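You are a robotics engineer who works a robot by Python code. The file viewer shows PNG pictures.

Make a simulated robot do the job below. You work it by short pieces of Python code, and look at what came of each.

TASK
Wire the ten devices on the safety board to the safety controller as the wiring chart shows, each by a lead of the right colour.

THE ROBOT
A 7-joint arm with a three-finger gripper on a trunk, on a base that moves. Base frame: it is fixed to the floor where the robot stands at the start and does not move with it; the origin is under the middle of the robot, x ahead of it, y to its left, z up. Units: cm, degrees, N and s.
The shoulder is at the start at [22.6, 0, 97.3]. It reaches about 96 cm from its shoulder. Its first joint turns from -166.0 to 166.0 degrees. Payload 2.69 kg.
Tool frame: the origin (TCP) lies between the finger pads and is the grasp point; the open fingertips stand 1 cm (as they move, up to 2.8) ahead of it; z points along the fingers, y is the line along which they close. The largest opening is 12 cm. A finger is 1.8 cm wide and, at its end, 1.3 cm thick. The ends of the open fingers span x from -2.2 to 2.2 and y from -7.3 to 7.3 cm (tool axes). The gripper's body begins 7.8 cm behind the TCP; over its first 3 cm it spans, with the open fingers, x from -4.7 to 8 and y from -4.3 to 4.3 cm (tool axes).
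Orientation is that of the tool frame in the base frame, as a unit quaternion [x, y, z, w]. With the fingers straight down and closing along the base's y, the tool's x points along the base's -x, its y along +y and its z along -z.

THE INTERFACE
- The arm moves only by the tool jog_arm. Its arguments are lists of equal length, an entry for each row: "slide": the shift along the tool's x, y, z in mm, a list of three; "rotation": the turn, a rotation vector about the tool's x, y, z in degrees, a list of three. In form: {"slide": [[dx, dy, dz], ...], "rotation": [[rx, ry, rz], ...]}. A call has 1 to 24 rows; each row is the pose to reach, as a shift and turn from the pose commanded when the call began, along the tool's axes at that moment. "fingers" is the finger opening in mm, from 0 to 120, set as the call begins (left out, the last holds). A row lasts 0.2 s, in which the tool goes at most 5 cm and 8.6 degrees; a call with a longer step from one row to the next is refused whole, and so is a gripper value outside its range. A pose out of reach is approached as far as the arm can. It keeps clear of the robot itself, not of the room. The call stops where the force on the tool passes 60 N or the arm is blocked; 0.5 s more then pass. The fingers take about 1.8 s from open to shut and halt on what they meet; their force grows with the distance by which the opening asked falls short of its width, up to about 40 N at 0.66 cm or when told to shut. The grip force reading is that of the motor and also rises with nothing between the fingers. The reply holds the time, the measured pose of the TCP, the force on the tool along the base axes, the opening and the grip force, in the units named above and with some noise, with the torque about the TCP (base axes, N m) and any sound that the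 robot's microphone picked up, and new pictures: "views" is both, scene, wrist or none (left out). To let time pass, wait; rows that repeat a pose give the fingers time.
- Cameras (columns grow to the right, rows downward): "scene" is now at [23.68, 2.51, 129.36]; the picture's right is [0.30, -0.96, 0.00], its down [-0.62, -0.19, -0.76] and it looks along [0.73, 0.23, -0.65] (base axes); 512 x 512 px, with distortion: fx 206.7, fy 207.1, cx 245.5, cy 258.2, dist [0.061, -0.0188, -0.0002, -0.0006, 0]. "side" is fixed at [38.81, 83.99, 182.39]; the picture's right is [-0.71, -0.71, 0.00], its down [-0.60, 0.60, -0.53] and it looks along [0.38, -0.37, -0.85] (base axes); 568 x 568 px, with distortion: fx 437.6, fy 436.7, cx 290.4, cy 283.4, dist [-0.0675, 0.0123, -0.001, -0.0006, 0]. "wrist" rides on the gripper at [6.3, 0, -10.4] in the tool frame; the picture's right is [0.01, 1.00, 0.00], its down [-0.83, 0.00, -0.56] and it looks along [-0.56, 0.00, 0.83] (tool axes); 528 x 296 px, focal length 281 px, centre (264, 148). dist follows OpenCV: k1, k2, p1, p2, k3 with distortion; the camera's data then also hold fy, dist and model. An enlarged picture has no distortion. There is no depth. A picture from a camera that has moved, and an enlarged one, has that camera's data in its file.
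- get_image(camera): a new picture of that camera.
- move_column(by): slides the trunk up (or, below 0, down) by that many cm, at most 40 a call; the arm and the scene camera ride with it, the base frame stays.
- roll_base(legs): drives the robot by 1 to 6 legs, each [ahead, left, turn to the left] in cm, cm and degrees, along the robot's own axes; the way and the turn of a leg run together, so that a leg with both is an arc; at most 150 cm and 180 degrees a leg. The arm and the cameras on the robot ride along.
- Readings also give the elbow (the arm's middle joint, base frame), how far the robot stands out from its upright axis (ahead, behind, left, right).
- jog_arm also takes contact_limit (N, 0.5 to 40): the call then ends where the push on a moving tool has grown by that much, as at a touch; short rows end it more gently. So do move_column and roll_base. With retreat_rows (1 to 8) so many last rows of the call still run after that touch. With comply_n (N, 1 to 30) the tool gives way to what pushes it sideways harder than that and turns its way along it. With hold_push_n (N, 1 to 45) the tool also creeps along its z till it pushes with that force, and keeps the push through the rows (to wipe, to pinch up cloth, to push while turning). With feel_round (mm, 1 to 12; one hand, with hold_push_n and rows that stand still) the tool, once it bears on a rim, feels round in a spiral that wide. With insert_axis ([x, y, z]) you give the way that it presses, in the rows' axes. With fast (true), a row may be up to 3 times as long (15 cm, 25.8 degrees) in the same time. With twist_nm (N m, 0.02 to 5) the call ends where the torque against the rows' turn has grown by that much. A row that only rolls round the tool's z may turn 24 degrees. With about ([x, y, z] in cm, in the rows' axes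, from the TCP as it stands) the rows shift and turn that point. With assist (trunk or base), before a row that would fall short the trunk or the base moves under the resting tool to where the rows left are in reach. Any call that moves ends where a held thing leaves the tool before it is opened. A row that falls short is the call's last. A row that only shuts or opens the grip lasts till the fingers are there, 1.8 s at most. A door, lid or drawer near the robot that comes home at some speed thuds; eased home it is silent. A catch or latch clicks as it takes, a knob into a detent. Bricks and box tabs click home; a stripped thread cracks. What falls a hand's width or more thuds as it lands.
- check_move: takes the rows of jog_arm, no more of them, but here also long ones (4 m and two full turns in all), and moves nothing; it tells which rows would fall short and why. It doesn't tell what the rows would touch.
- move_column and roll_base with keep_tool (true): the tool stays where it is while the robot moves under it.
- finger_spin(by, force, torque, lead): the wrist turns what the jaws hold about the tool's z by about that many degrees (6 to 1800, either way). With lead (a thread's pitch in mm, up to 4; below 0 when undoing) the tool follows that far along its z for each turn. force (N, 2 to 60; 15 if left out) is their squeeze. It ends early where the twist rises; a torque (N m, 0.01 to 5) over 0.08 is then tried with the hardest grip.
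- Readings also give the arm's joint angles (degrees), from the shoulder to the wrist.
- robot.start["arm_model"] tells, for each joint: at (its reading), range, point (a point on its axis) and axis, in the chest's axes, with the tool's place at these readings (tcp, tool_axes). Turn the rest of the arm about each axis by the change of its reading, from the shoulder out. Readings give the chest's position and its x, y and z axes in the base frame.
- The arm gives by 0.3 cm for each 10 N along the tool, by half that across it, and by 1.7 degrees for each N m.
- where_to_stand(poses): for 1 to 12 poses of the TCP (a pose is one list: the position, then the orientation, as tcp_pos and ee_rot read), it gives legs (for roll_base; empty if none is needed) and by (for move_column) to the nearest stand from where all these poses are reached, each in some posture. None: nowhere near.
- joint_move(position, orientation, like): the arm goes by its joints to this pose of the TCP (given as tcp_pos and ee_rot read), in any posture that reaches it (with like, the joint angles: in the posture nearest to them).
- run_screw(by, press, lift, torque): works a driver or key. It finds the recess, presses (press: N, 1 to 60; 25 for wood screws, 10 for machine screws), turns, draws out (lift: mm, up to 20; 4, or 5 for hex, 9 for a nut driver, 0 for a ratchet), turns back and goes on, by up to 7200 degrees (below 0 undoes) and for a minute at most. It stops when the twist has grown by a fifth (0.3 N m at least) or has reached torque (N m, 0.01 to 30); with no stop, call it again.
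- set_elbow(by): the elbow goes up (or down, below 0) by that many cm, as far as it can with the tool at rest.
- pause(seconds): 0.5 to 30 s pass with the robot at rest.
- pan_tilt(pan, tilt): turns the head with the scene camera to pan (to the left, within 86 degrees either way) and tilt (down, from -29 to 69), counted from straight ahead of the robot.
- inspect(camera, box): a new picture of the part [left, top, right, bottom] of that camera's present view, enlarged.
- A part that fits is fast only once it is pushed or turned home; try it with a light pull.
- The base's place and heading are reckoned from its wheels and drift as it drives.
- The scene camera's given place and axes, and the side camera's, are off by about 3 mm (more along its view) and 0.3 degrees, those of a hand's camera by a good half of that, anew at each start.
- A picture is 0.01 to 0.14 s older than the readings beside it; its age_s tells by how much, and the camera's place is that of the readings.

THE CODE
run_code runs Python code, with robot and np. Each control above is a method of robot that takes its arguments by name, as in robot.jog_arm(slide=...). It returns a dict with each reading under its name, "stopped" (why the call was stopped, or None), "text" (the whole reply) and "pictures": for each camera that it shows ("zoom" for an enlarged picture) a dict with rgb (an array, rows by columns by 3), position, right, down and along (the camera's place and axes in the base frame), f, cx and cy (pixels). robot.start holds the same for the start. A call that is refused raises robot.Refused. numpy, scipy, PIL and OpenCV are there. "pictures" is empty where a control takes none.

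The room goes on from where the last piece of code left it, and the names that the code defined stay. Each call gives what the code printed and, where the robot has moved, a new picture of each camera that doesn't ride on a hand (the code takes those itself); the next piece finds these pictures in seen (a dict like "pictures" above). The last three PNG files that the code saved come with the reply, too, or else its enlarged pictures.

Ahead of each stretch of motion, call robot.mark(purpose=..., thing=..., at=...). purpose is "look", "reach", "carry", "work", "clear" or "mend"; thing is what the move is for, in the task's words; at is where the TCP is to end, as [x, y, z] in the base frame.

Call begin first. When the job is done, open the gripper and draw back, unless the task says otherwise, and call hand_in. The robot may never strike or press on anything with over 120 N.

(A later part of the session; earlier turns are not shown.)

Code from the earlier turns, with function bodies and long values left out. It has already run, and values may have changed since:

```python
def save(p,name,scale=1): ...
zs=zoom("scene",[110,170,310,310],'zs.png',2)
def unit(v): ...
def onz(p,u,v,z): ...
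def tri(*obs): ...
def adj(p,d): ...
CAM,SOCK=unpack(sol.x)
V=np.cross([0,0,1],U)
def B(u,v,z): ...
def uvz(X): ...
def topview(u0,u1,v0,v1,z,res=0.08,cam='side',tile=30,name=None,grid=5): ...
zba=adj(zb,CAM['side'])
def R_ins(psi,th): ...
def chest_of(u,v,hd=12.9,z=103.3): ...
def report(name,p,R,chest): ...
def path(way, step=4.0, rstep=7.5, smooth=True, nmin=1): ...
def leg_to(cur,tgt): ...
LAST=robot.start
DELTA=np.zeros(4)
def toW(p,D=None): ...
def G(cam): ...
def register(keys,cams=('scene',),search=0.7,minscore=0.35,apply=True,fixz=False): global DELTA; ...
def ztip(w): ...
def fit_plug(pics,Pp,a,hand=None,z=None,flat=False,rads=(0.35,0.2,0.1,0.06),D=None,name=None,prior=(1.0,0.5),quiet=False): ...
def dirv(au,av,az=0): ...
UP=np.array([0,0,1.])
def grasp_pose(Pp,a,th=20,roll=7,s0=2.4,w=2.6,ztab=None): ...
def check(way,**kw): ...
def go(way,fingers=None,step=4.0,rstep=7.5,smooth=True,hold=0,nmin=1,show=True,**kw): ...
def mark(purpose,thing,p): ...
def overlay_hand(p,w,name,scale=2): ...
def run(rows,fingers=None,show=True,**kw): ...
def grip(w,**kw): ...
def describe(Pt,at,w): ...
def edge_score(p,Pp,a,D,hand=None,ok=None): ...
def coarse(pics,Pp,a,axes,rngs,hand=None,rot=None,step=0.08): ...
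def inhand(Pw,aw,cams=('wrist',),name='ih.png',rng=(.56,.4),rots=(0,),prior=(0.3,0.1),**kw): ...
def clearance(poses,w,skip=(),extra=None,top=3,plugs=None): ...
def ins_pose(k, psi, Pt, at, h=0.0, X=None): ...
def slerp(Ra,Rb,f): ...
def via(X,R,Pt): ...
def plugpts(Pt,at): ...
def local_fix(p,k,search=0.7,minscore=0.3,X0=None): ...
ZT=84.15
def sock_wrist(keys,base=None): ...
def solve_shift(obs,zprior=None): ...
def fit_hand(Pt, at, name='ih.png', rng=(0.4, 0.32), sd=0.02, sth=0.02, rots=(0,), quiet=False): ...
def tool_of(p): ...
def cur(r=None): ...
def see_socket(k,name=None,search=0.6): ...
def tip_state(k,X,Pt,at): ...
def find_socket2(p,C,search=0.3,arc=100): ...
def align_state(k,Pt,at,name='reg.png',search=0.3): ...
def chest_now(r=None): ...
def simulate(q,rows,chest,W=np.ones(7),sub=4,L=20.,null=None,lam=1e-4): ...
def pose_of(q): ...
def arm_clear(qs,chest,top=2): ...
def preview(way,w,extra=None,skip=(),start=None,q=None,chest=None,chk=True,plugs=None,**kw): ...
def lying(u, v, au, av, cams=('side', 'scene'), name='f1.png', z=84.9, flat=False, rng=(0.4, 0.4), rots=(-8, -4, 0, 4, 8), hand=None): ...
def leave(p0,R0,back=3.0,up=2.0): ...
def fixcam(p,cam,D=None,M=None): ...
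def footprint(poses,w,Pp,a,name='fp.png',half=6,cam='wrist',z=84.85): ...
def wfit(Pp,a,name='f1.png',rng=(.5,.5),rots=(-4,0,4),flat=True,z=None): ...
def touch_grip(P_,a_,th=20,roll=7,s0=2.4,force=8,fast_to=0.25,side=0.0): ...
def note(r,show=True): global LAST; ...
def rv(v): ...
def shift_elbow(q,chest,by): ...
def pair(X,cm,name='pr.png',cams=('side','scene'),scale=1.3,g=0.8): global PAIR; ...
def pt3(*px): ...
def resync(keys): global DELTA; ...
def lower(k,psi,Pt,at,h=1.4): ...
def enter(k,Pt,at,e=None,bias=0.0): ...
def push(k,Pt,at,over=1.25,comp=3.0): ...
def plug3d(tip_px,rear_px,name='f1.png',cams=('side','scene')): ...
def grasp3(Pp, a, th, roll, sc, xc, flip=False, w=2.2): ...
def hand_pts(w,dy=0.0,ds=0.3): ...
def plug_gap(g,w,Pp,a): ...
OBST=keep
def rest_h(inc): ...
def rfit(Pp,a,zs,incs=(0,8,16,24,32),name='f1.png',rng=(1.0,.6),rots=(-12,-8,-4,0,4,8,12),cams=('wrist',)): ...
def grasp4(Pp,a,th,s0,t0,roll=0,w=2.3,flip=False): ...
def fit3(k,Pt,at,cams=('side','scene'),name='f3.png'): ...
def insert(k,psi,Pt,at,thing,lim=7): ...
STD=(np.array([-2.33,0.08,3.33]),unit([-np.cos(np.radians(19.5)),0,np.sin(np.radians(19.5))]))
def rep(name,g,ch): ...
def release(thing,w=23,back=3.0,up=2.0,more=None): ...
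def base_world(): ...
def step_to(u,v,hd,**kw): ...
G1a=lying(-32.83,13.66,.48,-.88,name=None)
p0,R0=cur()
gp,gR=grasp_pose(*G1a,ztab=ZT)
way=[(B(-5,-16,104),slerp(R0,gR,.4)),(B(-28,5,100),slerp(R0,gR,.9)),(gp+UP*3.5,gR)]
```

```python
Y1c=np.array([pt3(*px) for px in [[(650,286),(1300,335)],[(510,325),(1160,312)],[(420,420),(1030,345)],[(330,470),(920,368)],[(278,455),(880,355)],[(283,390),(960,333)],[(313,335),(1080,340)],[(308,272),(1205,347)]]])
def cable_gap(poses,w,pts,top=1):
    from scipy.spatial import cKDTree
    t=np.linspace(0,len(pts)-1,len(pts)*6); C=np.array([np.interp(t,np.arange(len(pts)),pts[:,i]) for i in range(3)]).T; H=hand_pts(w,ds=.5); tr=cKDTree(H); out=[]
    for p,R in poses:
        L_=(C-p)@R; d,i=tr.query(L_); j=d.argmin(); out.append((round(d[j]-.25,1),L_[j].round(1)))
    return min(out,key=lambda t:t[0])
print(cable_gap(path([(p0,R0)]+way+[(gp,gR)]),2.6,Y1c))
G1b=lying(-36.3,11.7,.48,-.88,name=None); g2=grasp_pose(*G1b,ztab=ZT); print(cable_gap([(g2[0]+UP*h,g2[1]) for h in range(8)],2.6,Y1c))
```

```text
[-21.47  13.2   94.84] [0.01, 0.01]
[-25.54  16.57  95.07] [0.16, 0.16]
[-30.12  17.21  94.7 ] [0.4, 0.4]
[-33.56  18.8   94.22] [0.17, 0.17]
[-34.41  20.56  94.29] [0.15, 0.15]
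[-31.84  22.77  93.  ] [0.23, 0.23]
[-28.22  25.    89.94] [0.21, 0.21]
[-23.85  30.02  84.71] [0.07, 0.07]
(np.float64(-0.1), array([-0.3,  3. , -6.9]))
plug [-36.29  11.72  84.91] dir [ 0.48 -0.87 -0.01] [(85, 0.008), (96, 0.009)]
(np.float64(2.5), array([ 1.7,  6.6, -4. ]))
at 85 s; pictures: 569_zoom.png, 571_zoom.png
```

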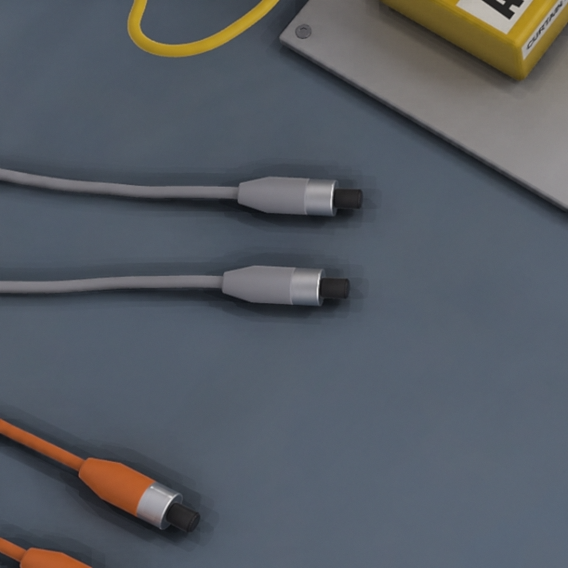

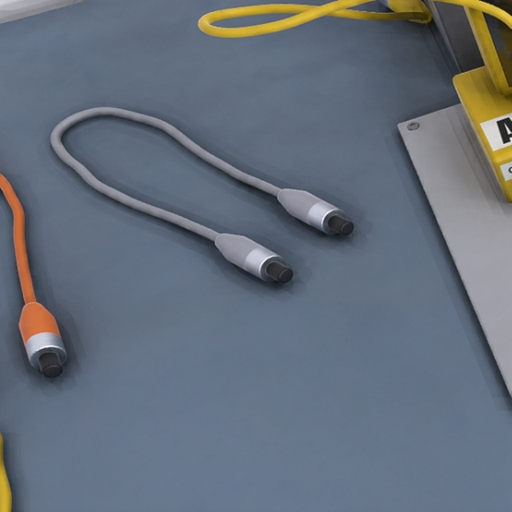

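```python
a=unit(G1a[1]*[1,1,0]); l=np.cross(UP,a)
way=[(B(-5,-16,104),slerp(R0,gR,.4)),(B(-30,2,98),slerp(R0,gR,.92)),(gp+UP*4.5-l*2.5+a*3,gR),(gp+UP*3.2,gR)]
if preview(way,2.6):
    go(way); P1,a1=wfit(*G1a); w=G('wrist'); save(w,'w.png',1.5)
```

```text
hand [('table', 3.19), ('board', 5.07), ('devA', 6.49)] arm [('chart', 12.9), ('devF', 13.4)] 
 q end [  -4.  104. -103.   43.  -78.  112.    1.] elbow [-26. -11. 110.] lowest [ -3. -66.  88.] q1max 118.0 q4max 133.0 q6 84.0 112.0 maxstep 15.0 miss 0.00
20 every row is in reach
t 90.3 stop  | tcp [-34.31  16.51  90.12] Fuv [-0.42  0.82 -0.1 ] grip 2.62 0.1  
   q [  -4.  104. -104.   43.  -77.  111.    1.] elb [-25. -10. 111.] []
   err [0.11 0.19 0.6 ] 0.09
plug [-32.96  13.87  84.91] dir [ 0.49 -0.87 -0.  ] [(92, 0.006)]
at 90 s; pictures: scene, side, f1.png, w.png
```

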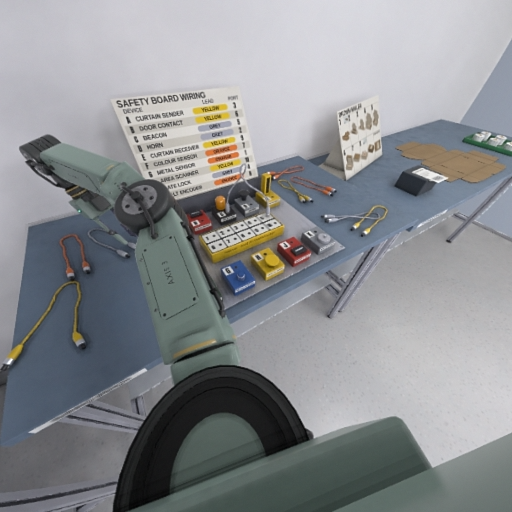

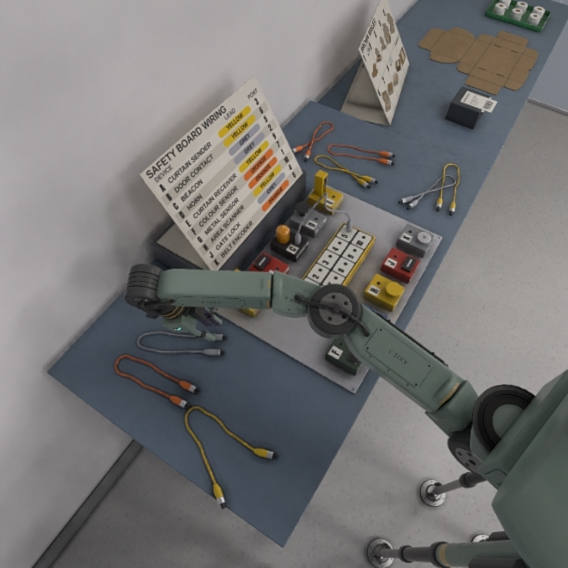

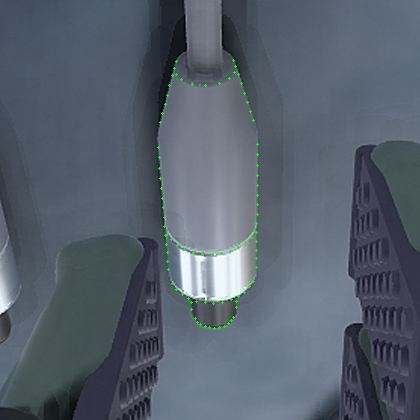

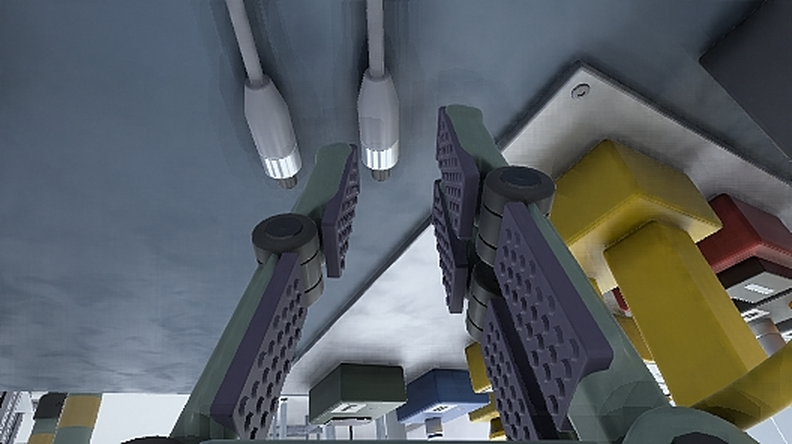

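```python
def pick(P1,a1,th=20,roll=7,s0=2.4,tol=0.22,force=7):
    Pt,at=touch_grip(P1,a1,th,roll,s0,fast_to=0.3)
    hp,hR=cur(); P3,a3=wfit(hp+hR@Pt,hR@at,rng=(.4,.3),rots=(0,),name=None); Pt,at=hR.T@(P3-hp),hR.T@a3
    w=LAST['grip_width']; describe(Pt,at,w); s=-(np.array([0,0,ztip(w)])-Pt)@at
    if abs(s-s0)>tol:
        if abs(s-s0)>0.8: print('not gripping'); return Pt,at
        run([(hp+a3*(s-s0),hR)]*2,show=False); Pt=Pt-at*(s-s0)
    grip(force)
    return fit_hand(Pt*[1,0,1]+[0,.08,0],at,sd=0.03)
Pt,at=pick(P1,a1)
ip,iR=ins_pose('2',0,Pt,at); p0,R0=cur()
way=[(p0+UP*2.2+a*0.8,R0),via(B(-30,4,88.5),slerp(R0,iR,0.12),Pt),via(B(-20,-1,93),slerp(R0,iR,0.55),Pt),via(B(-8,1.5,94),slerp(R0,iR,.95),Pt),(ip+UP*3.3,iR)]
preview(way+[(ip,iR)],1.5)
```

```text
touch: False at [-0.08 -0.28  0.05] F [0.4, 0.5, 1.3]
plug [-33.14  13.86  85.04] dir [ 0.48 -0.88 -0.  ] [(89, 0.008)]
in hand: shoulder [-2.3   0.14  3.39] theta 20.1 yaw 0.0 s0 2.39 t0 0.16
t 94.9 stop  | tcp [-34.86  16.63  87.37] Fuv [ 1.02 -0.03  4.4 ] grip 1.5 27.3  
   q [  -4.  102. -105.   44.  -78.  109.    2.] elb [-25. -10. 109.] []
in hand: shoulder [-2.3   0.06  3.37] theta 19.7 yaw -0.0 s0 2.42 t0 0.08
   n 90 med 0.013
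 hand [('ctrl', 0.32), ('fH', 2.28), ('devH', 2.47)] arm [('fH', 6.3), ('fG', 7.6)] 
 q end [  99.   74.  -88.  136. -133.   38.   34.] elbow [  4. -57.  93.] lowest [  4. -57.  93.] q1max 99.0 q4max 140.0 q6 38.0 108.0 maxstep 17.0 miss 0.01
16 every row is in reach
at 95 s; pictures: scene, side, ih.png
```

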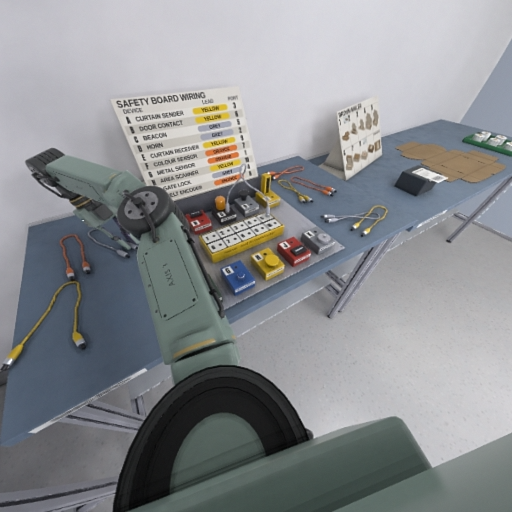

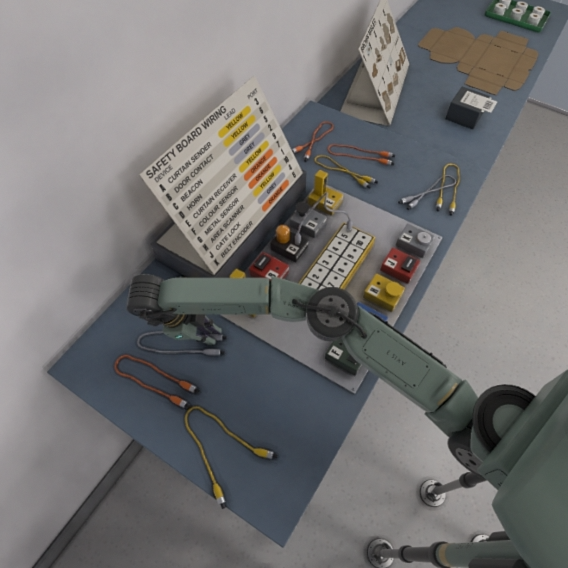

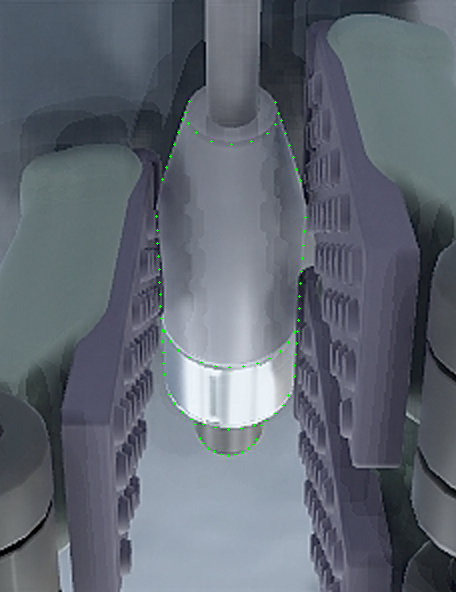

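```python
mark('carry','grey lead of the horn D to port 2',ip)
go(way,step=3.0,rstep=6.5)
Pt,at=fit_hand(Pt,at,sd=0.03)
resync(['1','2','3','B','4'])
pair(B(-14,6,94),20)
```

```text
t 99.0 stop  | tcp [-4.92  0.36 95.1 ] Fuv [ 0.37 -0.6   0.5 ] grip 1.5 27.6  
   q [  96.   72.  -81.  135. -125.   44.   28.] elb [  4. -55.  92.] []
   err [-0.24  0.33  0.39] 0.78
in hand: shoulder [-2.26  0.07  3.32] theta 18.9 yaw 0.3 s0 2.36 t0 0.08
   n 91 med 0.011
   1 [-0.03  0.  ] 0.46
   2 [0.04 0.04] 0.63
   3 [ 0.07 -0.42] 0.08
   B [0.01 0.02] 0.68
   4 [0.04 0.07] 0.74
   shift [0.01 0.01 0.03]
at 100 s; pictures: scene, side, ih.png, pr.png
```

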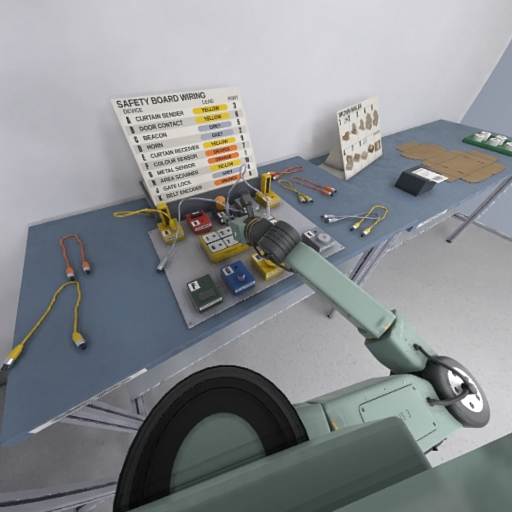

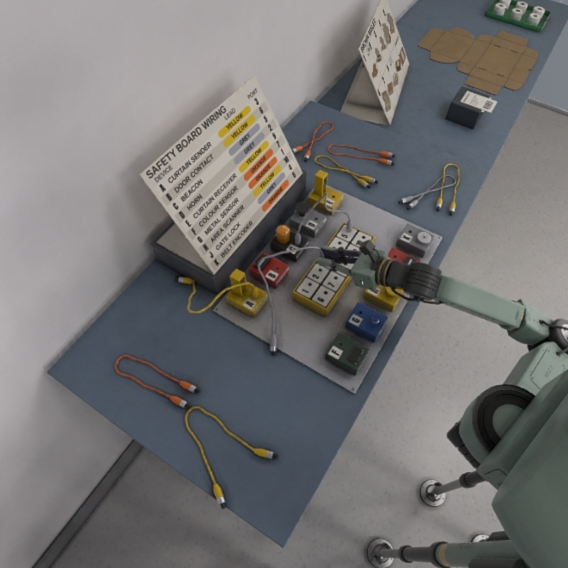

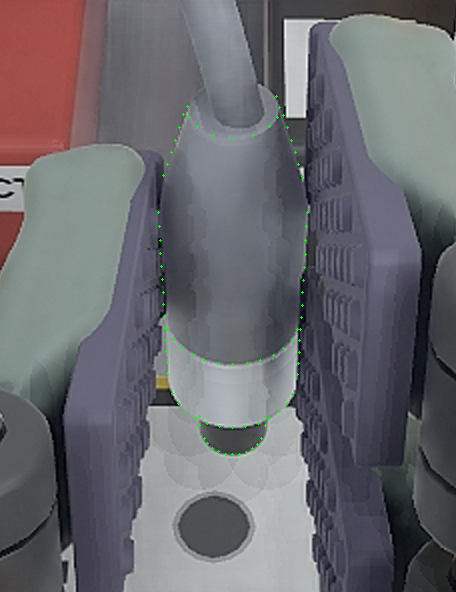

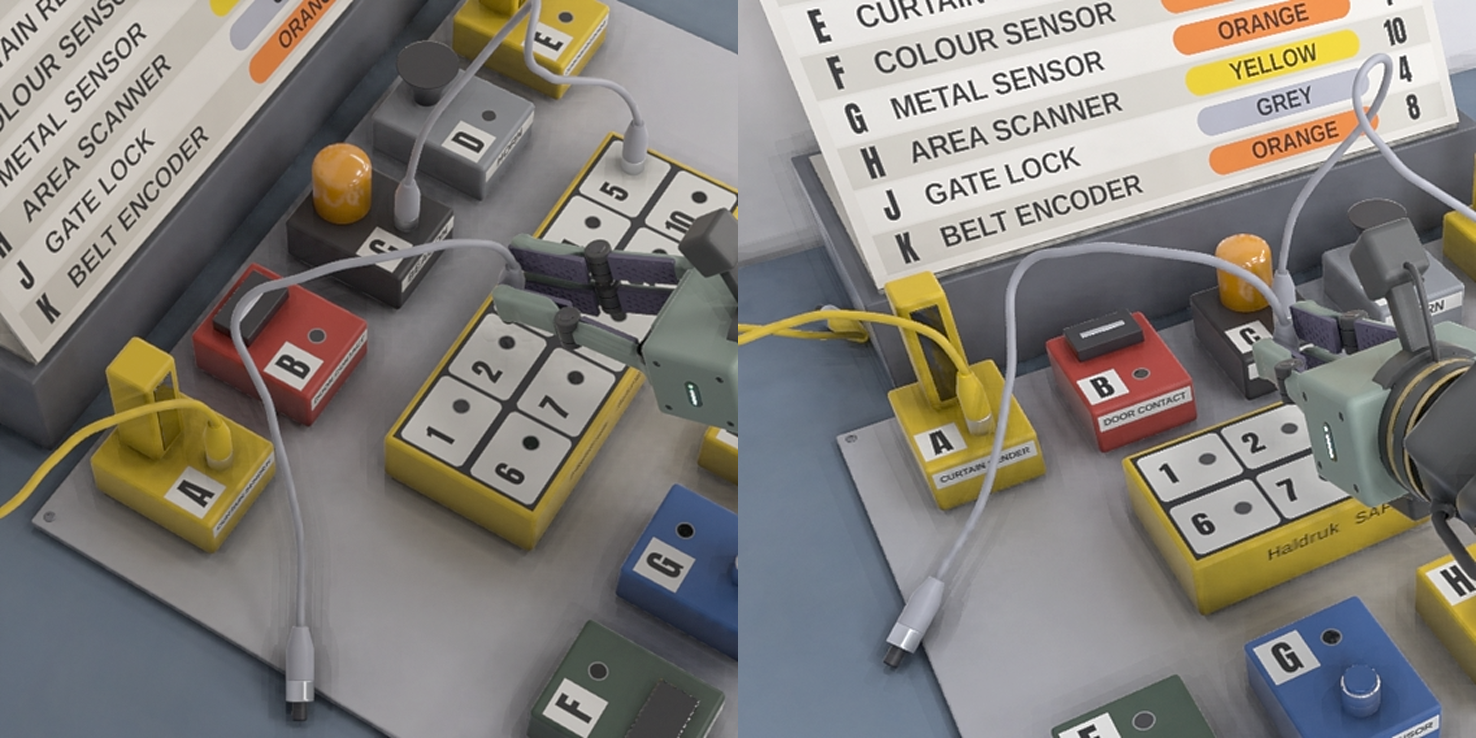

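```python
print(insert('2',0,Pt,at,'grey lead of the horn D into port 2'))
pair(B(-26,-2,86),7)
```

```text
t 103.7 stop stopped in row 15: the force on the tool changed by as much as was ask | tcp [-5.35 -0.04 92.42] Fuv [-0.04 -2.35  0.  ] grip 1.5 27.6  
   q [  98.   67.  -85.  136. -132.   43.   28.] elb [  3. -56.  89.] []
   shoulder - socket [-0.12  0.01  0.38]
t 106.3 stop  | tcp [-5.4  -0.03 91.99] Fuv [ 2.81  0.16 -3.6 ] grip 1.5 28.2 HEARD snap 
   q [  98.   66.  -86.  136. -132.   44.   28.] elb [  3. -56.  88.] []
   shoulder - socket [-0.22  0.06 -0.16] lean [ 0.08 -0.45]
True
at 106 s; pictures: scene, side, pr.png
```

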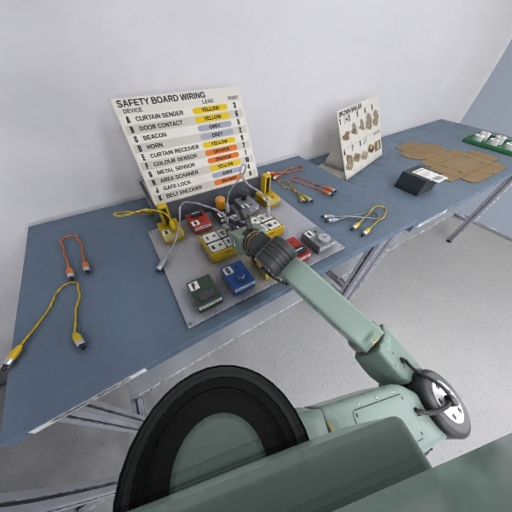

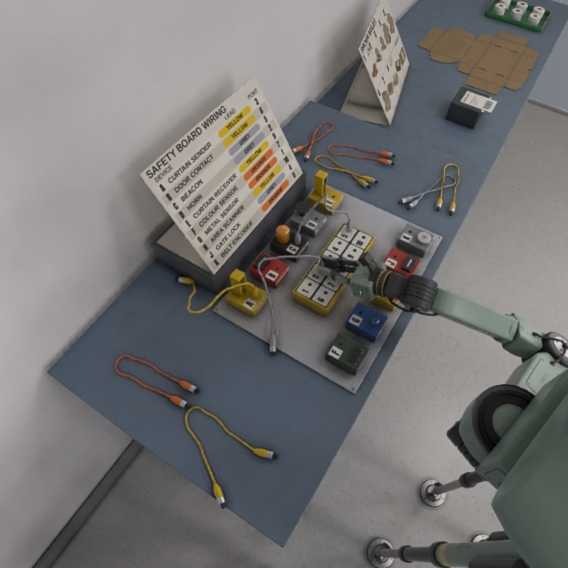

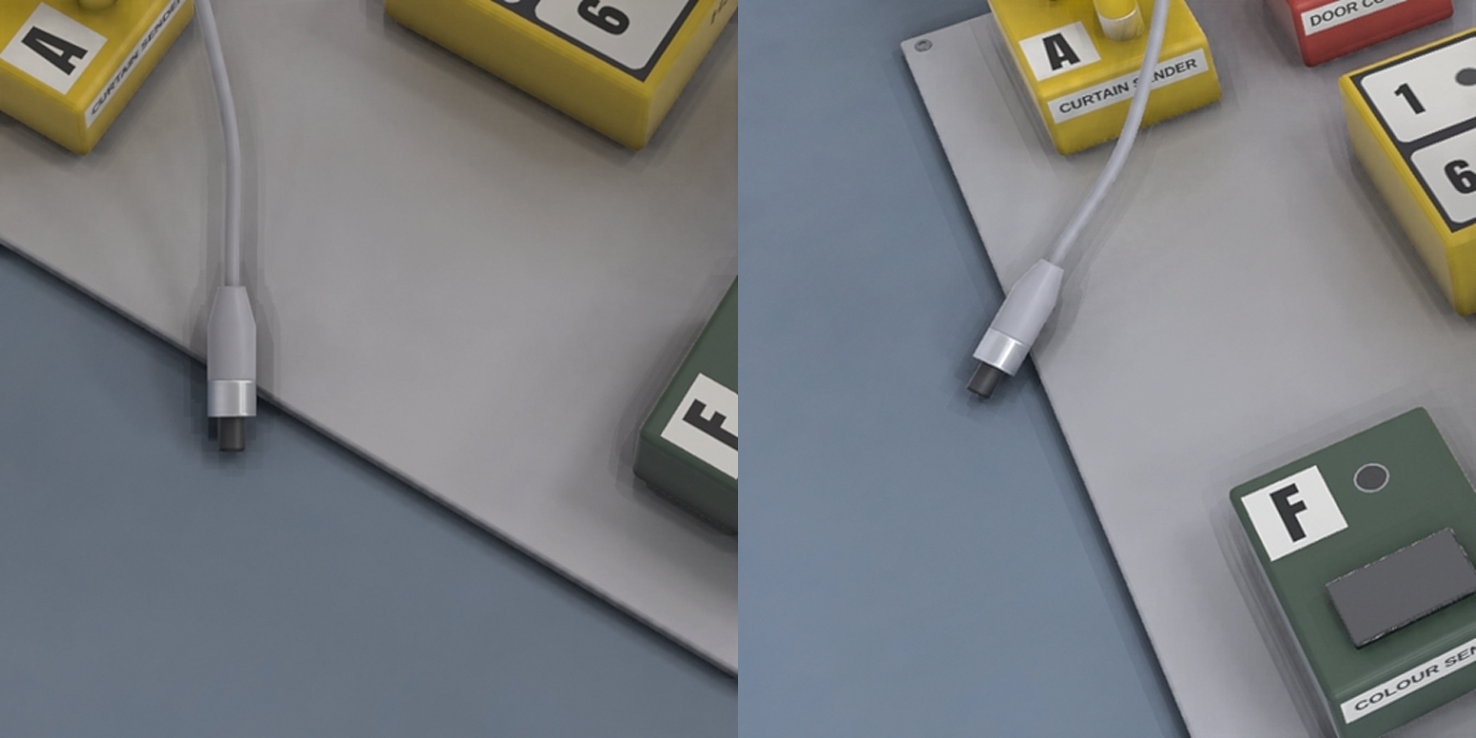

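```python
P1,a1=plug3d([(232,449),(978,392)],[(233,288),(1052,265)])
for th in(20,25,30):
    for roll in(-8,0,8):
        g=grasp4(P1,a1,th,2.3,0.2,roll,2.5); print(th,roll,round(g[1][2,1],2),clearance([g],2.5,top=2))
```

```text
[-30.04   0.68  84.59] [0.01, 0.01]
[-26.21   3.09  86.62] [0.01, 0.01]
plug [-29.28   1.17  84.95] dir [-0.77 -0.49 -0.41] [(97, 0.011), (86, 0.012)]
20 -8 -0.13 [('board', 0.46), ('table', 1.03)]
20 0 -0.0 [('board', 0.8), ('table', 1.37)]
20 8 0.13 [('board', 0.7), ('table', 1.13)]
25 -8 -0.13 [('board', 0.62), ('table', 1.19)]
25 0 -0.0 [('board', 0.93), ('table', 1.5)]
25 8 0.13 [('board', 0.63), ('table', 1.2)]
30 -8 -0.13 [('board', 0.42), ('table', 0.99)]
30 0 -0.0 [('board', 0.74), ('table', 1.31)]
30 8 0.13 [('board', 0.55), ('table', 1.12)]
at 106 s; pictures: f1.png
```

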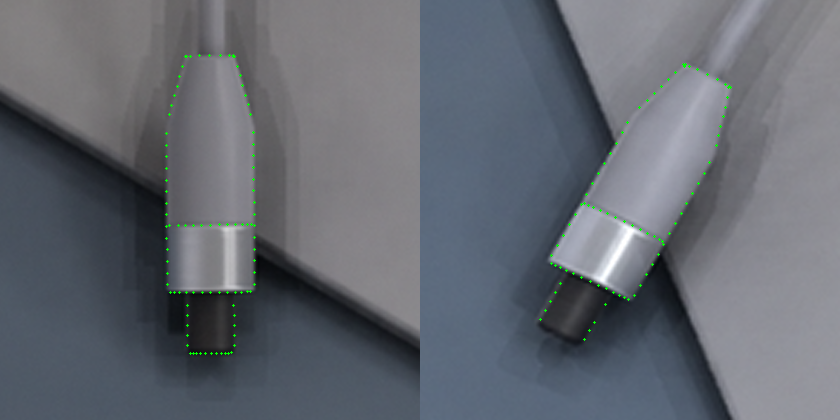

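```python
gp,gR=grasp4(P1,a1,27,2.3,0.4,0,2.5); p0,R0=cur()
way=leave(p0,R0)+[(B(-12,-6,99),slerp(R0,gR,.4)),(B(-26,-2,96),slerp(R0,gR,.92)),(gp+UP*3.3,gR)]
if preview(way+[(gp,gR)],2.5):
    release('grey lead in port 2',25)
    mark('reach','free plug of the grey lead of the horn D',gp); go(way)
    P2,a2=wfit(P1,a1,flat=False); w=G('wrist'); save(w,'w.png',1.5)
```

```text
hand [('board', 0.67), ('table', 1.24), ('plug2', 2.04)] arm [('fH', 9.4), ('fG', 10.4)] 
 q end [ 41.  99. -84. 105. -77.  93. 106.] elbow [ -1. -23. 109.] lowest [  2. -58.  90.] q1max 103.0 q4max 144.0 q6 44.0 97.0 maxstep 9.0 miss 0.01
15 every row is in reach
t 111.3 stop  | tcp [-26.94   2.59  91.79] Fuv [ 0.63  0.06 -0.9 ] grip 2.5 0.1  
   q [ 41. 102. -81. 102. -74.  96. 106.] elb [ -2. -23. 111.] []
   err [ 0.21 -0.15 -0.23] 0.45
plug [-29.64   1.44  84.85] dir [-0.77 -0.5  -0.4 ] [(90, 0.006)]
at 111 s; pictures: scene, side, f1.png, w.png
```

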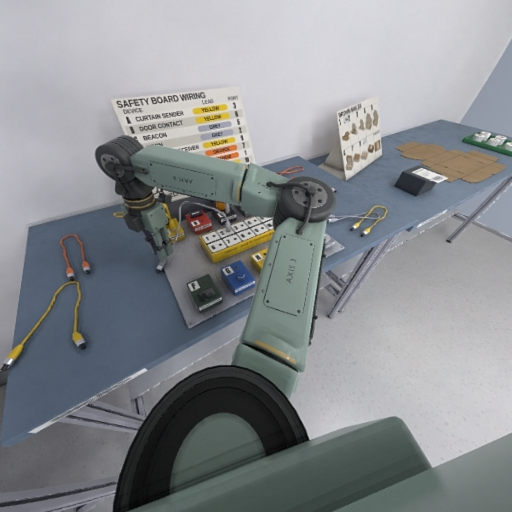

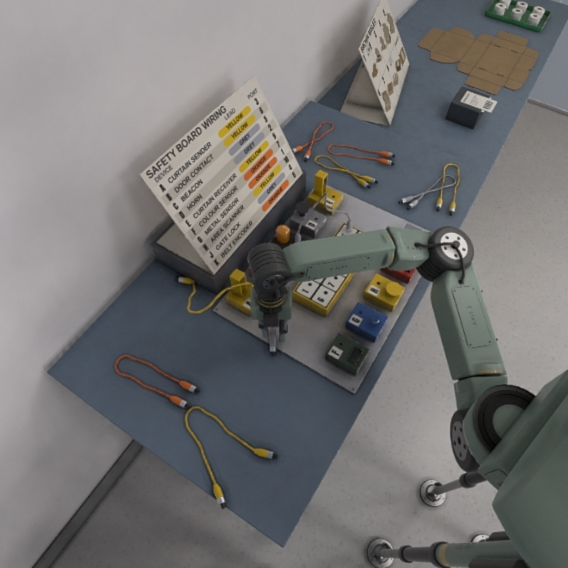

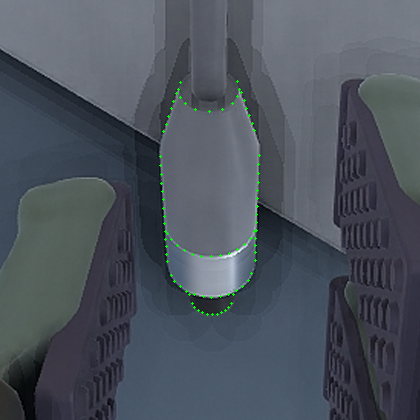

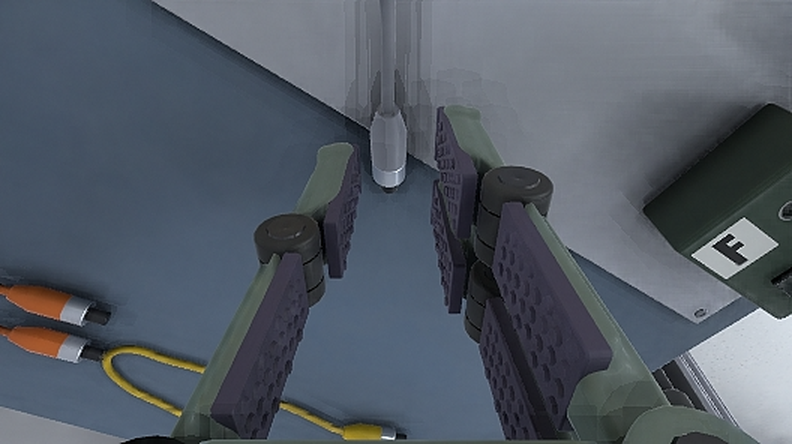

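```python
def pick3(P2,a2,th,s0,t0,roll=0,flip=False,tol=0.2,lim=3,force=7,up=None):
    w=LAST['grip_width']; gp,gR=grasp4(P2,a2,th,s0,t0,roll,w,flip); p0,R0=cur(); d=p0-gp
    u=UP if up is None else up
    r=go(([(gp+u*2,gR)] if d@u>2.5 else [])+[(gp,gR)],step=0.5,rstep=3,contact_limit=lim,show=False); print('stop',r['stopped'])
    hp,hR=cur(); Pe,ae=hp+hR@(gR.T@(P2-gp)),hR@(gR.T@a2)
    P3,a3=wfit(Pe,ae,flat=False,rng=(.4,.3),rots=(-3,0,3),name='f2.png'); Pt,at=hR.T@(P3-hp),hR.T@a3; describe(Pt,at,w)
    s=-(np.array([0,0,ztip(w)])-Pt)@at
    if r['stopped'] or abs(s-s0)>0.8: print('not gripping'); return Pt,at
    if abs(s-s0)>tol: run([(hp+a3*(s-s0),hR)]*2,show=False); Pt=Pt-at*(s-s0)
    grip(force)
    return fit_hand(Pt*[1,0,1]+[0,.06,0],at,sd=0.04)
Pt,at=pick3(P2,a2,27,2.3,0.4)
C5=np.array([B(-.4,12.2,92.2),B(0.9,11,98.2),B(3.5,9.5,101.4),B(4.35,7.3,106.2),B(4.2,6.6,101.1),B(8,4,97.5),B(10.4,2.3,93)])
ip,iR=ins_pose('D',45,Pt,at); p0,R0=cur(); R1=ins_pose('D',0,Pt,at)[1]
way=[(p0+UP*3,R0),via(B(-22,-3,96),slerp(R0,R1,0.45),Pt),via(B(-8,-4,105),slerp(R0,R1,0.9),Pt),via(B(6,1,109),slerp(R1,iR,.4),Pt),via(B(14,8,106),slerp(R1,iR,.9),Pt),via(B(12.5,10.5,97),iR,Pt),(ip+UP*3.3,iR)]
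preview(way+[(ip,iR)],1.5); print(cable_gap(path([(p0,R0)]+way+[(ip,iR)]),1.5,C5))
```

```text
stop None
plug [-29.47   1.38  85.04] dir [-0.77 -0.49 -0.4 ] [(87, 0.006)]
in hand: shoulder [-1.92 -0.01  3.07] theta 27.5 yaw -0.1 s0 1.86 t0 0.57
t 114.8 stop  | tcp [-27.25   2.66  88.06] Fuv [-0.02 -0.51 -0.1 ] grip 1.49 31.5  
   q [ 41.  99. -83. 103. -76.  93. 105.] elb [ -1. -23. 108.] []
in hand: shoulder [-2.39  0.03  3.32] theta 27.0 yaw -1.0 s0 2.44 t0 0.48
   n 86 med 0.008
 hand [('fD', 0.27), ('devD', 0.47), ('plug5', 1.72)] arm [('fJ', 4.3), ('pinK', 4.5)] 
 q end [ 55.  74. -49.  47. -70.  89. -72.] elbow [  3. -31.  95.] lowest [  3. -31.  95.] q1max 88.0 q4max 135.0 q6 73.0 97.0 maxstep 23.0 miss 0.01
24 every row is in reach
(np.float64(2.3), array([-1.4, -6.3, -5.6]))
at 115 s; pictures: scene, side, f2.png, ih.png
```

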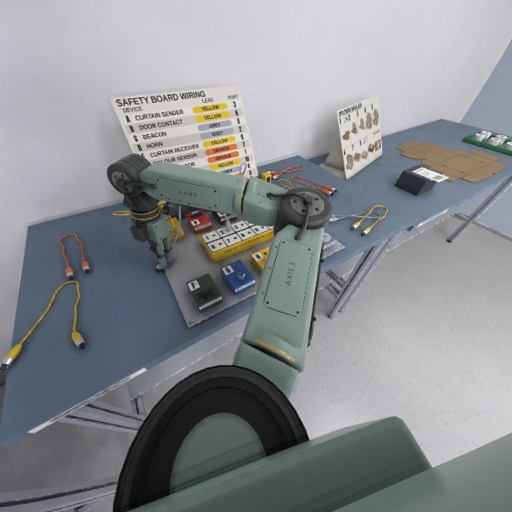

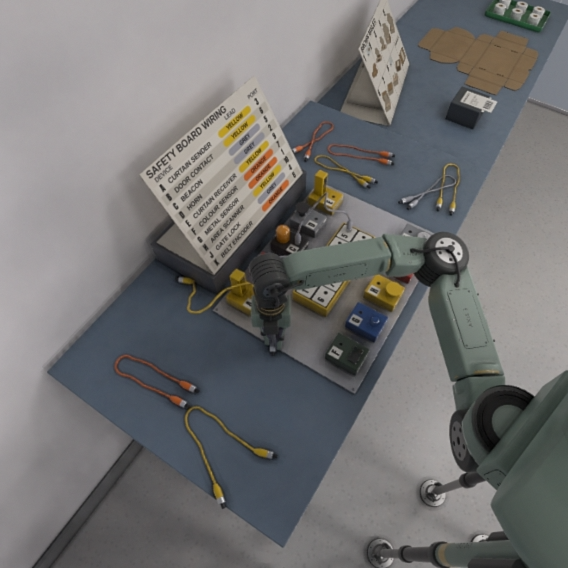

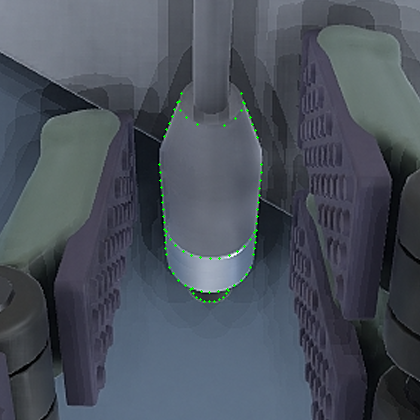

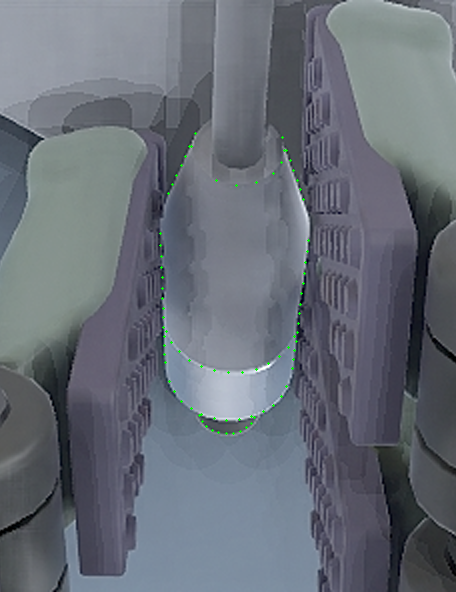

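```python
Xh=tri((zba,459/2,229/2),(adj(zs,CAM['scene']),701/2,352/2))[0]; print('horn top',uvz(Xh),'radius',np.linalg.norm(onz(zba,426/2,229/2,Xh[2])-onz(zba,492/2,229/2,Xh[2]))/2)
Xb=tri((zba,368/2,328/2),(adj(zs,CAM['scene']),570/2,340/2))[0]; print('beacon',uvz(Xb))
OBST['fD']=('c',tuple(uvz(Xh)[:2]),1.75,float(Xh[2]))
for psi in(30,35,40,45,50):
    g=ins_pose('D',psi,Pt,at); print(psi,clearance([g],2.1,top=3,skip=('devD',)),cable_gap([(g[0]+UP*h,g[1]) for h in(0,2,4)],1.5,C5))
```

```text
horn top [ 8.9  16.32 91.11] radius 1.9606725285898254
beacon [-0.93 16.41 91.79]
30 [('plug5', 0.26), ('fD', 1.25), ('devE', 2.67)] (np.float64(0.4), array([-1.4, -4.4, -6.8]))
35 [('plug5', 0.67), ('fD', 1.11), ('devE', 2.59)] (np.float64(1.0), array([-1.1, -5.1, -6.4]))
40 [('fD', 0.95), ('plug5', 1.13), ('devE', 2.54)] (np.float64(1.6), array([-0.9, -5.8, -6. ]))
45 [('fD', 0.78), ('plug5', 1.73), ('devE', 2.51)] (np.float64(2.3), array([-1.4, -6.3, -5.6]))
50 [('fD', 0.62), ('plug5', 2.35), ('devE', 2.49)] (np.float64(2.8), array([-1.2, -7. , -5.1]))
at 115 s; pictures: none, as the robot has not moved
```

```python
OBST['fD']=('c',(8.9,16.32),1.97,91.15); OBST['fC']=('c',(-1.0,16.35),1.7,92.2)
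ip,iR=ins_pose('D',42,Pt,at); p0,R0=cur()
way=[(p0+UP*3,R0),via(B(-22,-3,96),slerp(R0,R1,0.45),Pt),via(B(-8,-4,105),slerp(R0,R1,0.9),Pt),via(B(6,1,109),slerp(R1,iR,.4),Pt),via(B(14,8,106),slerp(R1,iR,.9),Pt),via(B(12.5,10.5,97),iR,Pt),(ip+UP*3.3,iR)]
mark('carry','grey lead from port 2 to the horn D',ip)
go(way,step=3.5,rstep=7)
Pt,at=fit_hand(Pt,at,sd=0.04)
resync(['D','E','B'])
pair(B(3,8,96),17)
```

```text
t 118.0 stop  | tcp [ -5.21  -5.6  109.9 ] Fuv [ 0.26 -1.09  1.  ] grip 1.5 31.5  
   q [ 88.  82. -48. 129. -93.  74.  27.] elb [  7. -52. 100.] []
t 120.9 stop  | tcp [10.58 11.09 95.12] Fuv [-0.83  0.4  -0.8 ] grip 1.51 31.7  
   q [ 56.  75. -49.  52. -70.  87. -66.] elb [  4. -32.  96.] []
   err [0.06 0.02 0.3 ] 0.49
in hand: shoulder [-2.42  0.04  3.32] theta 26.4 yaw -0.9 s0 2.47 t0 0.46
   n 87 med 0.009
   D [-0.01  0.18] 0.51
   E [ 0.02 -0.2 ] 0.07
   B [0.04 0.12] 0.78
   shift [-0.02  0.17 -0.04]
at 121 s; pictures: scene, side, ih.png, pr.png
```

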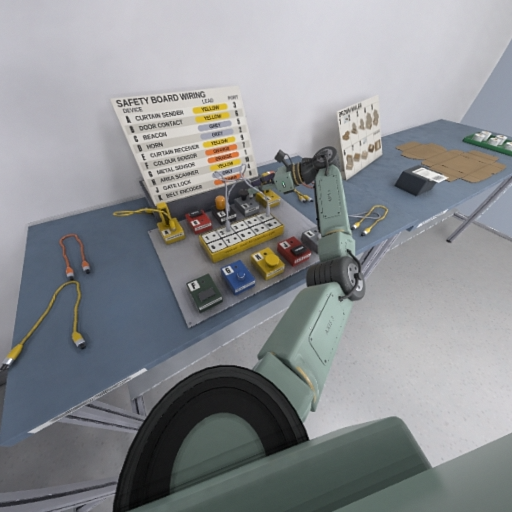

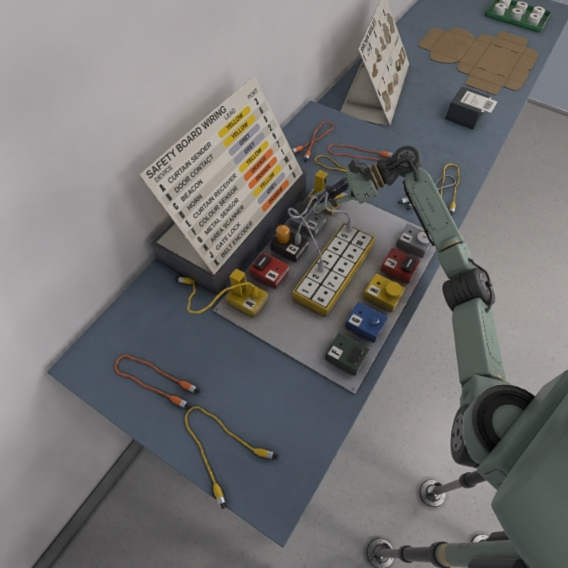

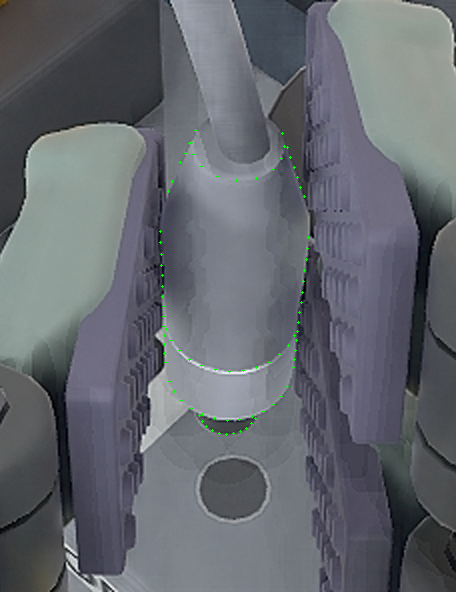

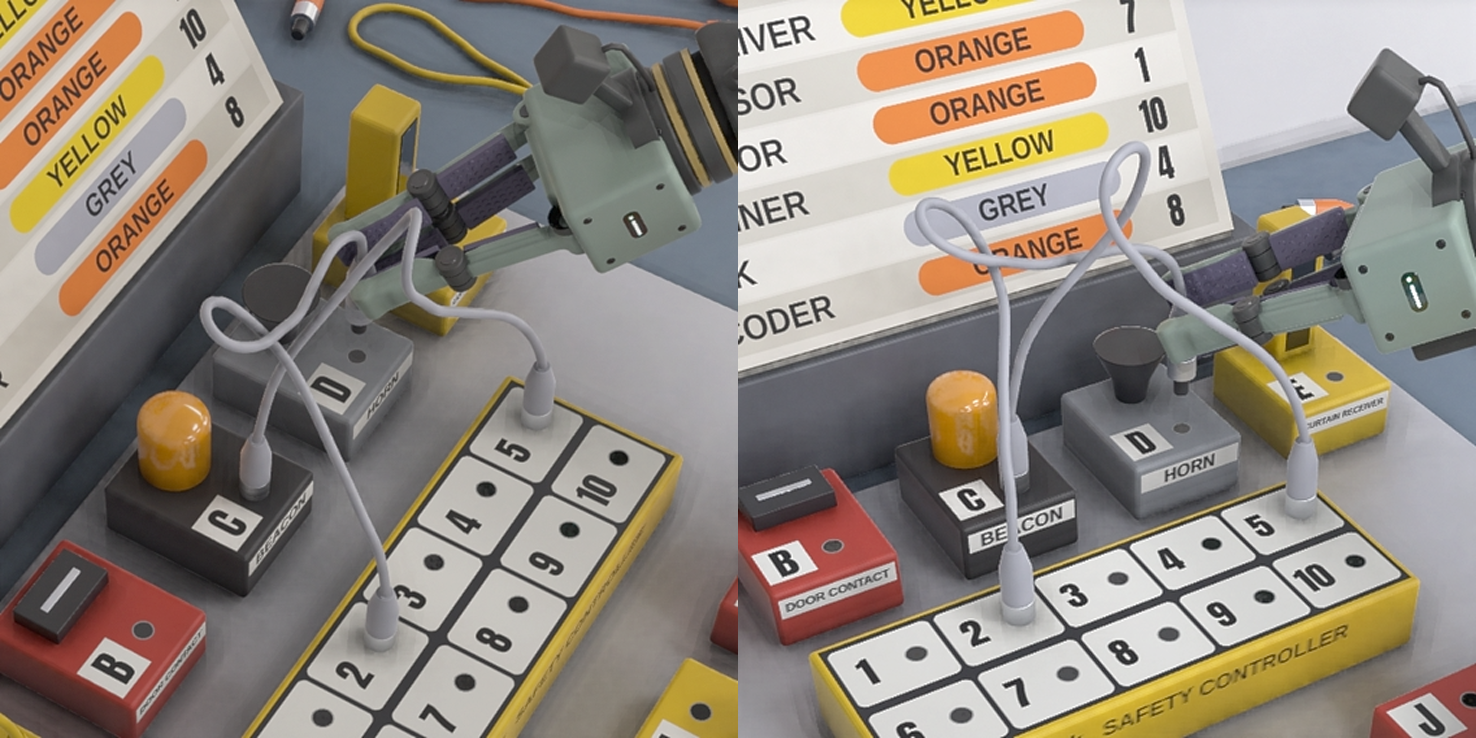

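```python
Pt6,at6=fit3('D',Pt,at)
if np.linalg.norm(Pt6-Pt)<0.3:
    Pt,at=Pt6,at6
    print(insert('D',42,Pt,at,'grey lead from port 2 into the horn D'))
_=topview(-66,0,-22,36,84.9,res=0.075,name='top.png')
```

```text
side socket D off [-0.01 -0.  ] score 0.41
   scene socket D off [-0.02  0.02] score 0.32
plug [ 9.46 12.14 91.5 ] dir [ 0.   -0.01 -1.  ] [(87, 0.013), (53, 0.011), (52, 0.015)]
in hand: shoulder [-2.39  0.03  3.24] theta 26.8 yaw -1.0 s0 2.40 t0 0.54
t 124.6 stop stopped in row 15: the force on the tool changed by as much as was ask | tcp [10.99 10.68 92.47] Fuv [-1.48  1.58  1.1 ] grip 1.51 31.7  
   q [ 57.  73. -49.  52. -70.  86. -69.] elb [  3. -32.  94.] []
   shoulder - socket [ 0.14 -0.04  0.49]
t 127.2 stop  | tcp [10.91 10.82 91.82] Fuv [-2.97  2.65 -0.3 ] grip 1.51 31.1 HEARD snap 
   q [ 57.  73. -50.  51. -70.  86. -69.] elb [  3. -33.  94.] []
   shoulder - socket [ 0.18 -0.09 -0.05] lean [ 0.17 -0.26]
True
at 127 s; pictures: scene, side, f3.png, top.png
```

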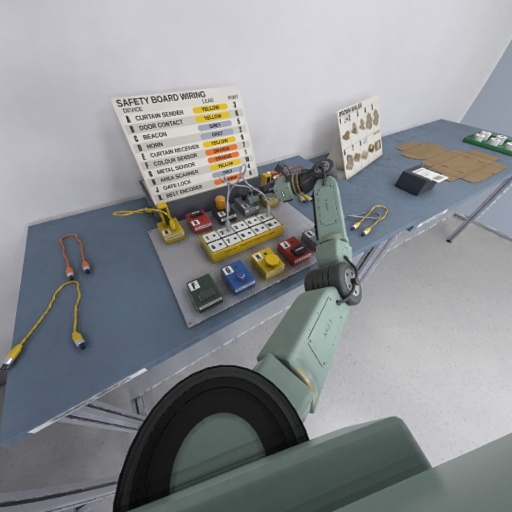

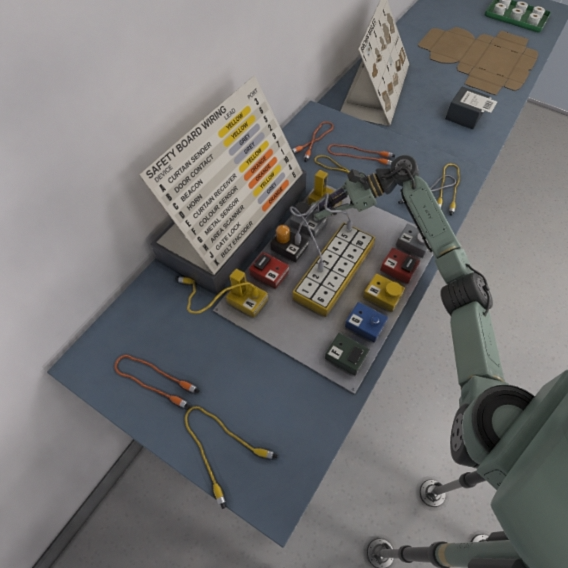

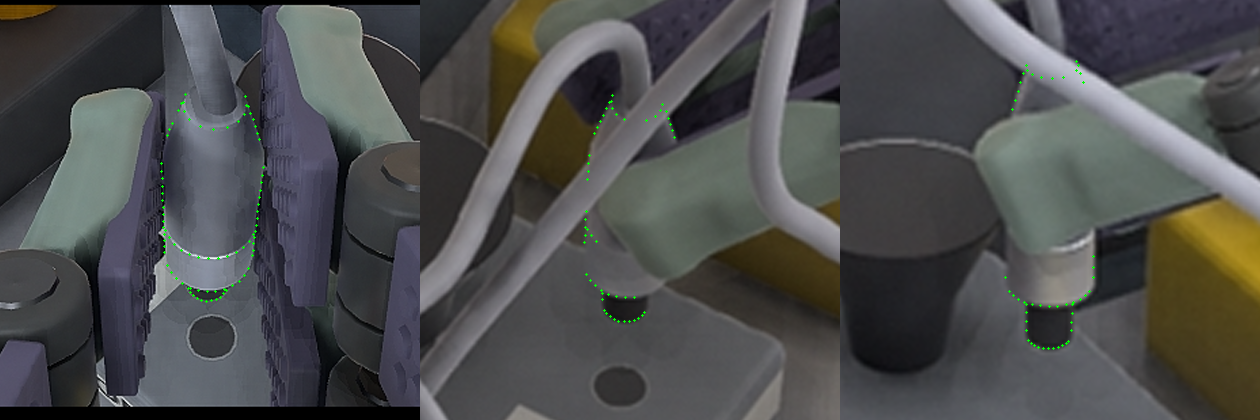

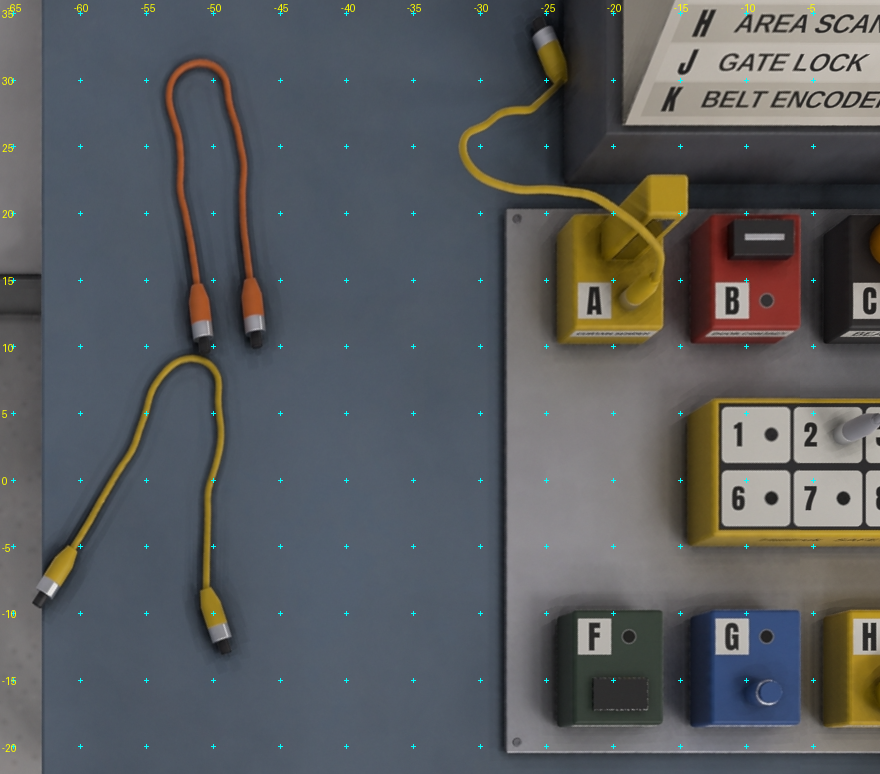

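```python
O1a=lying(-46.88,11.03,.1,-.99,name=None); gp,gR=grasp_pose(*O1a,ztab=ZT); p0,R0=cur(); R1=R_ins(5,45)
way=leave(p0,R0,4,3)+[(B(16,0,101),slerp(R0,R1,.4)),(B(6,-10,104),R1),(B(-22,-4,103),slerp(R1,gR,.65)),(B(-43,10,96),gR),(gp+UP*3.2,gR)]
print(cable_gap(path([(p0,R0)]+way),2.5,C5))
if preview(way+[(gp,gR)],2.6):
    release('grey lead in the horn D',22)
    go(way[:2],show=False)
    mark('reach','orange lead for the metal sensor G',gp); go(way[2:],fingers=26,step=4.5,rstep=8)
    P1,a1=wfit(*O1a)
```

```text
plug [-46.88  10.98  84.91] dir [ 0.11 -0.99 -0.01] [(96, 0.008), (96, 0.01)]
(np.float64(2.7), array([-1.2, -6.3, -1.8]))
 hand [('table', -0.01), ('plugD', 2.04), ('plug5', 2.16)] arm [('pinK', 5.9), ('fK', 6.3)] 
 q end [ -20.  101. -111.   28.  -64.  111.   27.] elbow [-35. -11. 108.] lowest [  4. -33.  95.] q1max 93.0 q4max 119.0 q6 84.0 115.0 maxstep 16.0 miss 0.01
24 every row is in reach
t 133.7 stop  | tcp [-47.31  14.12  90.64] Fuv [-0.27  0.58 -0.7 ] grip 2.61 0.0  
   q [ -21.  101. -102.   24.  -72.  116.   26.] elb [-36. -11. 109.] []
   err [-0.16 -0.03 -0.06] 0.4
plug [-47.13  10.94  84.92] dir [ 0.11 -0.99  0.  ] [(92, 0.006)]
at 134 s; pictures: scene, side, f1.png
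```

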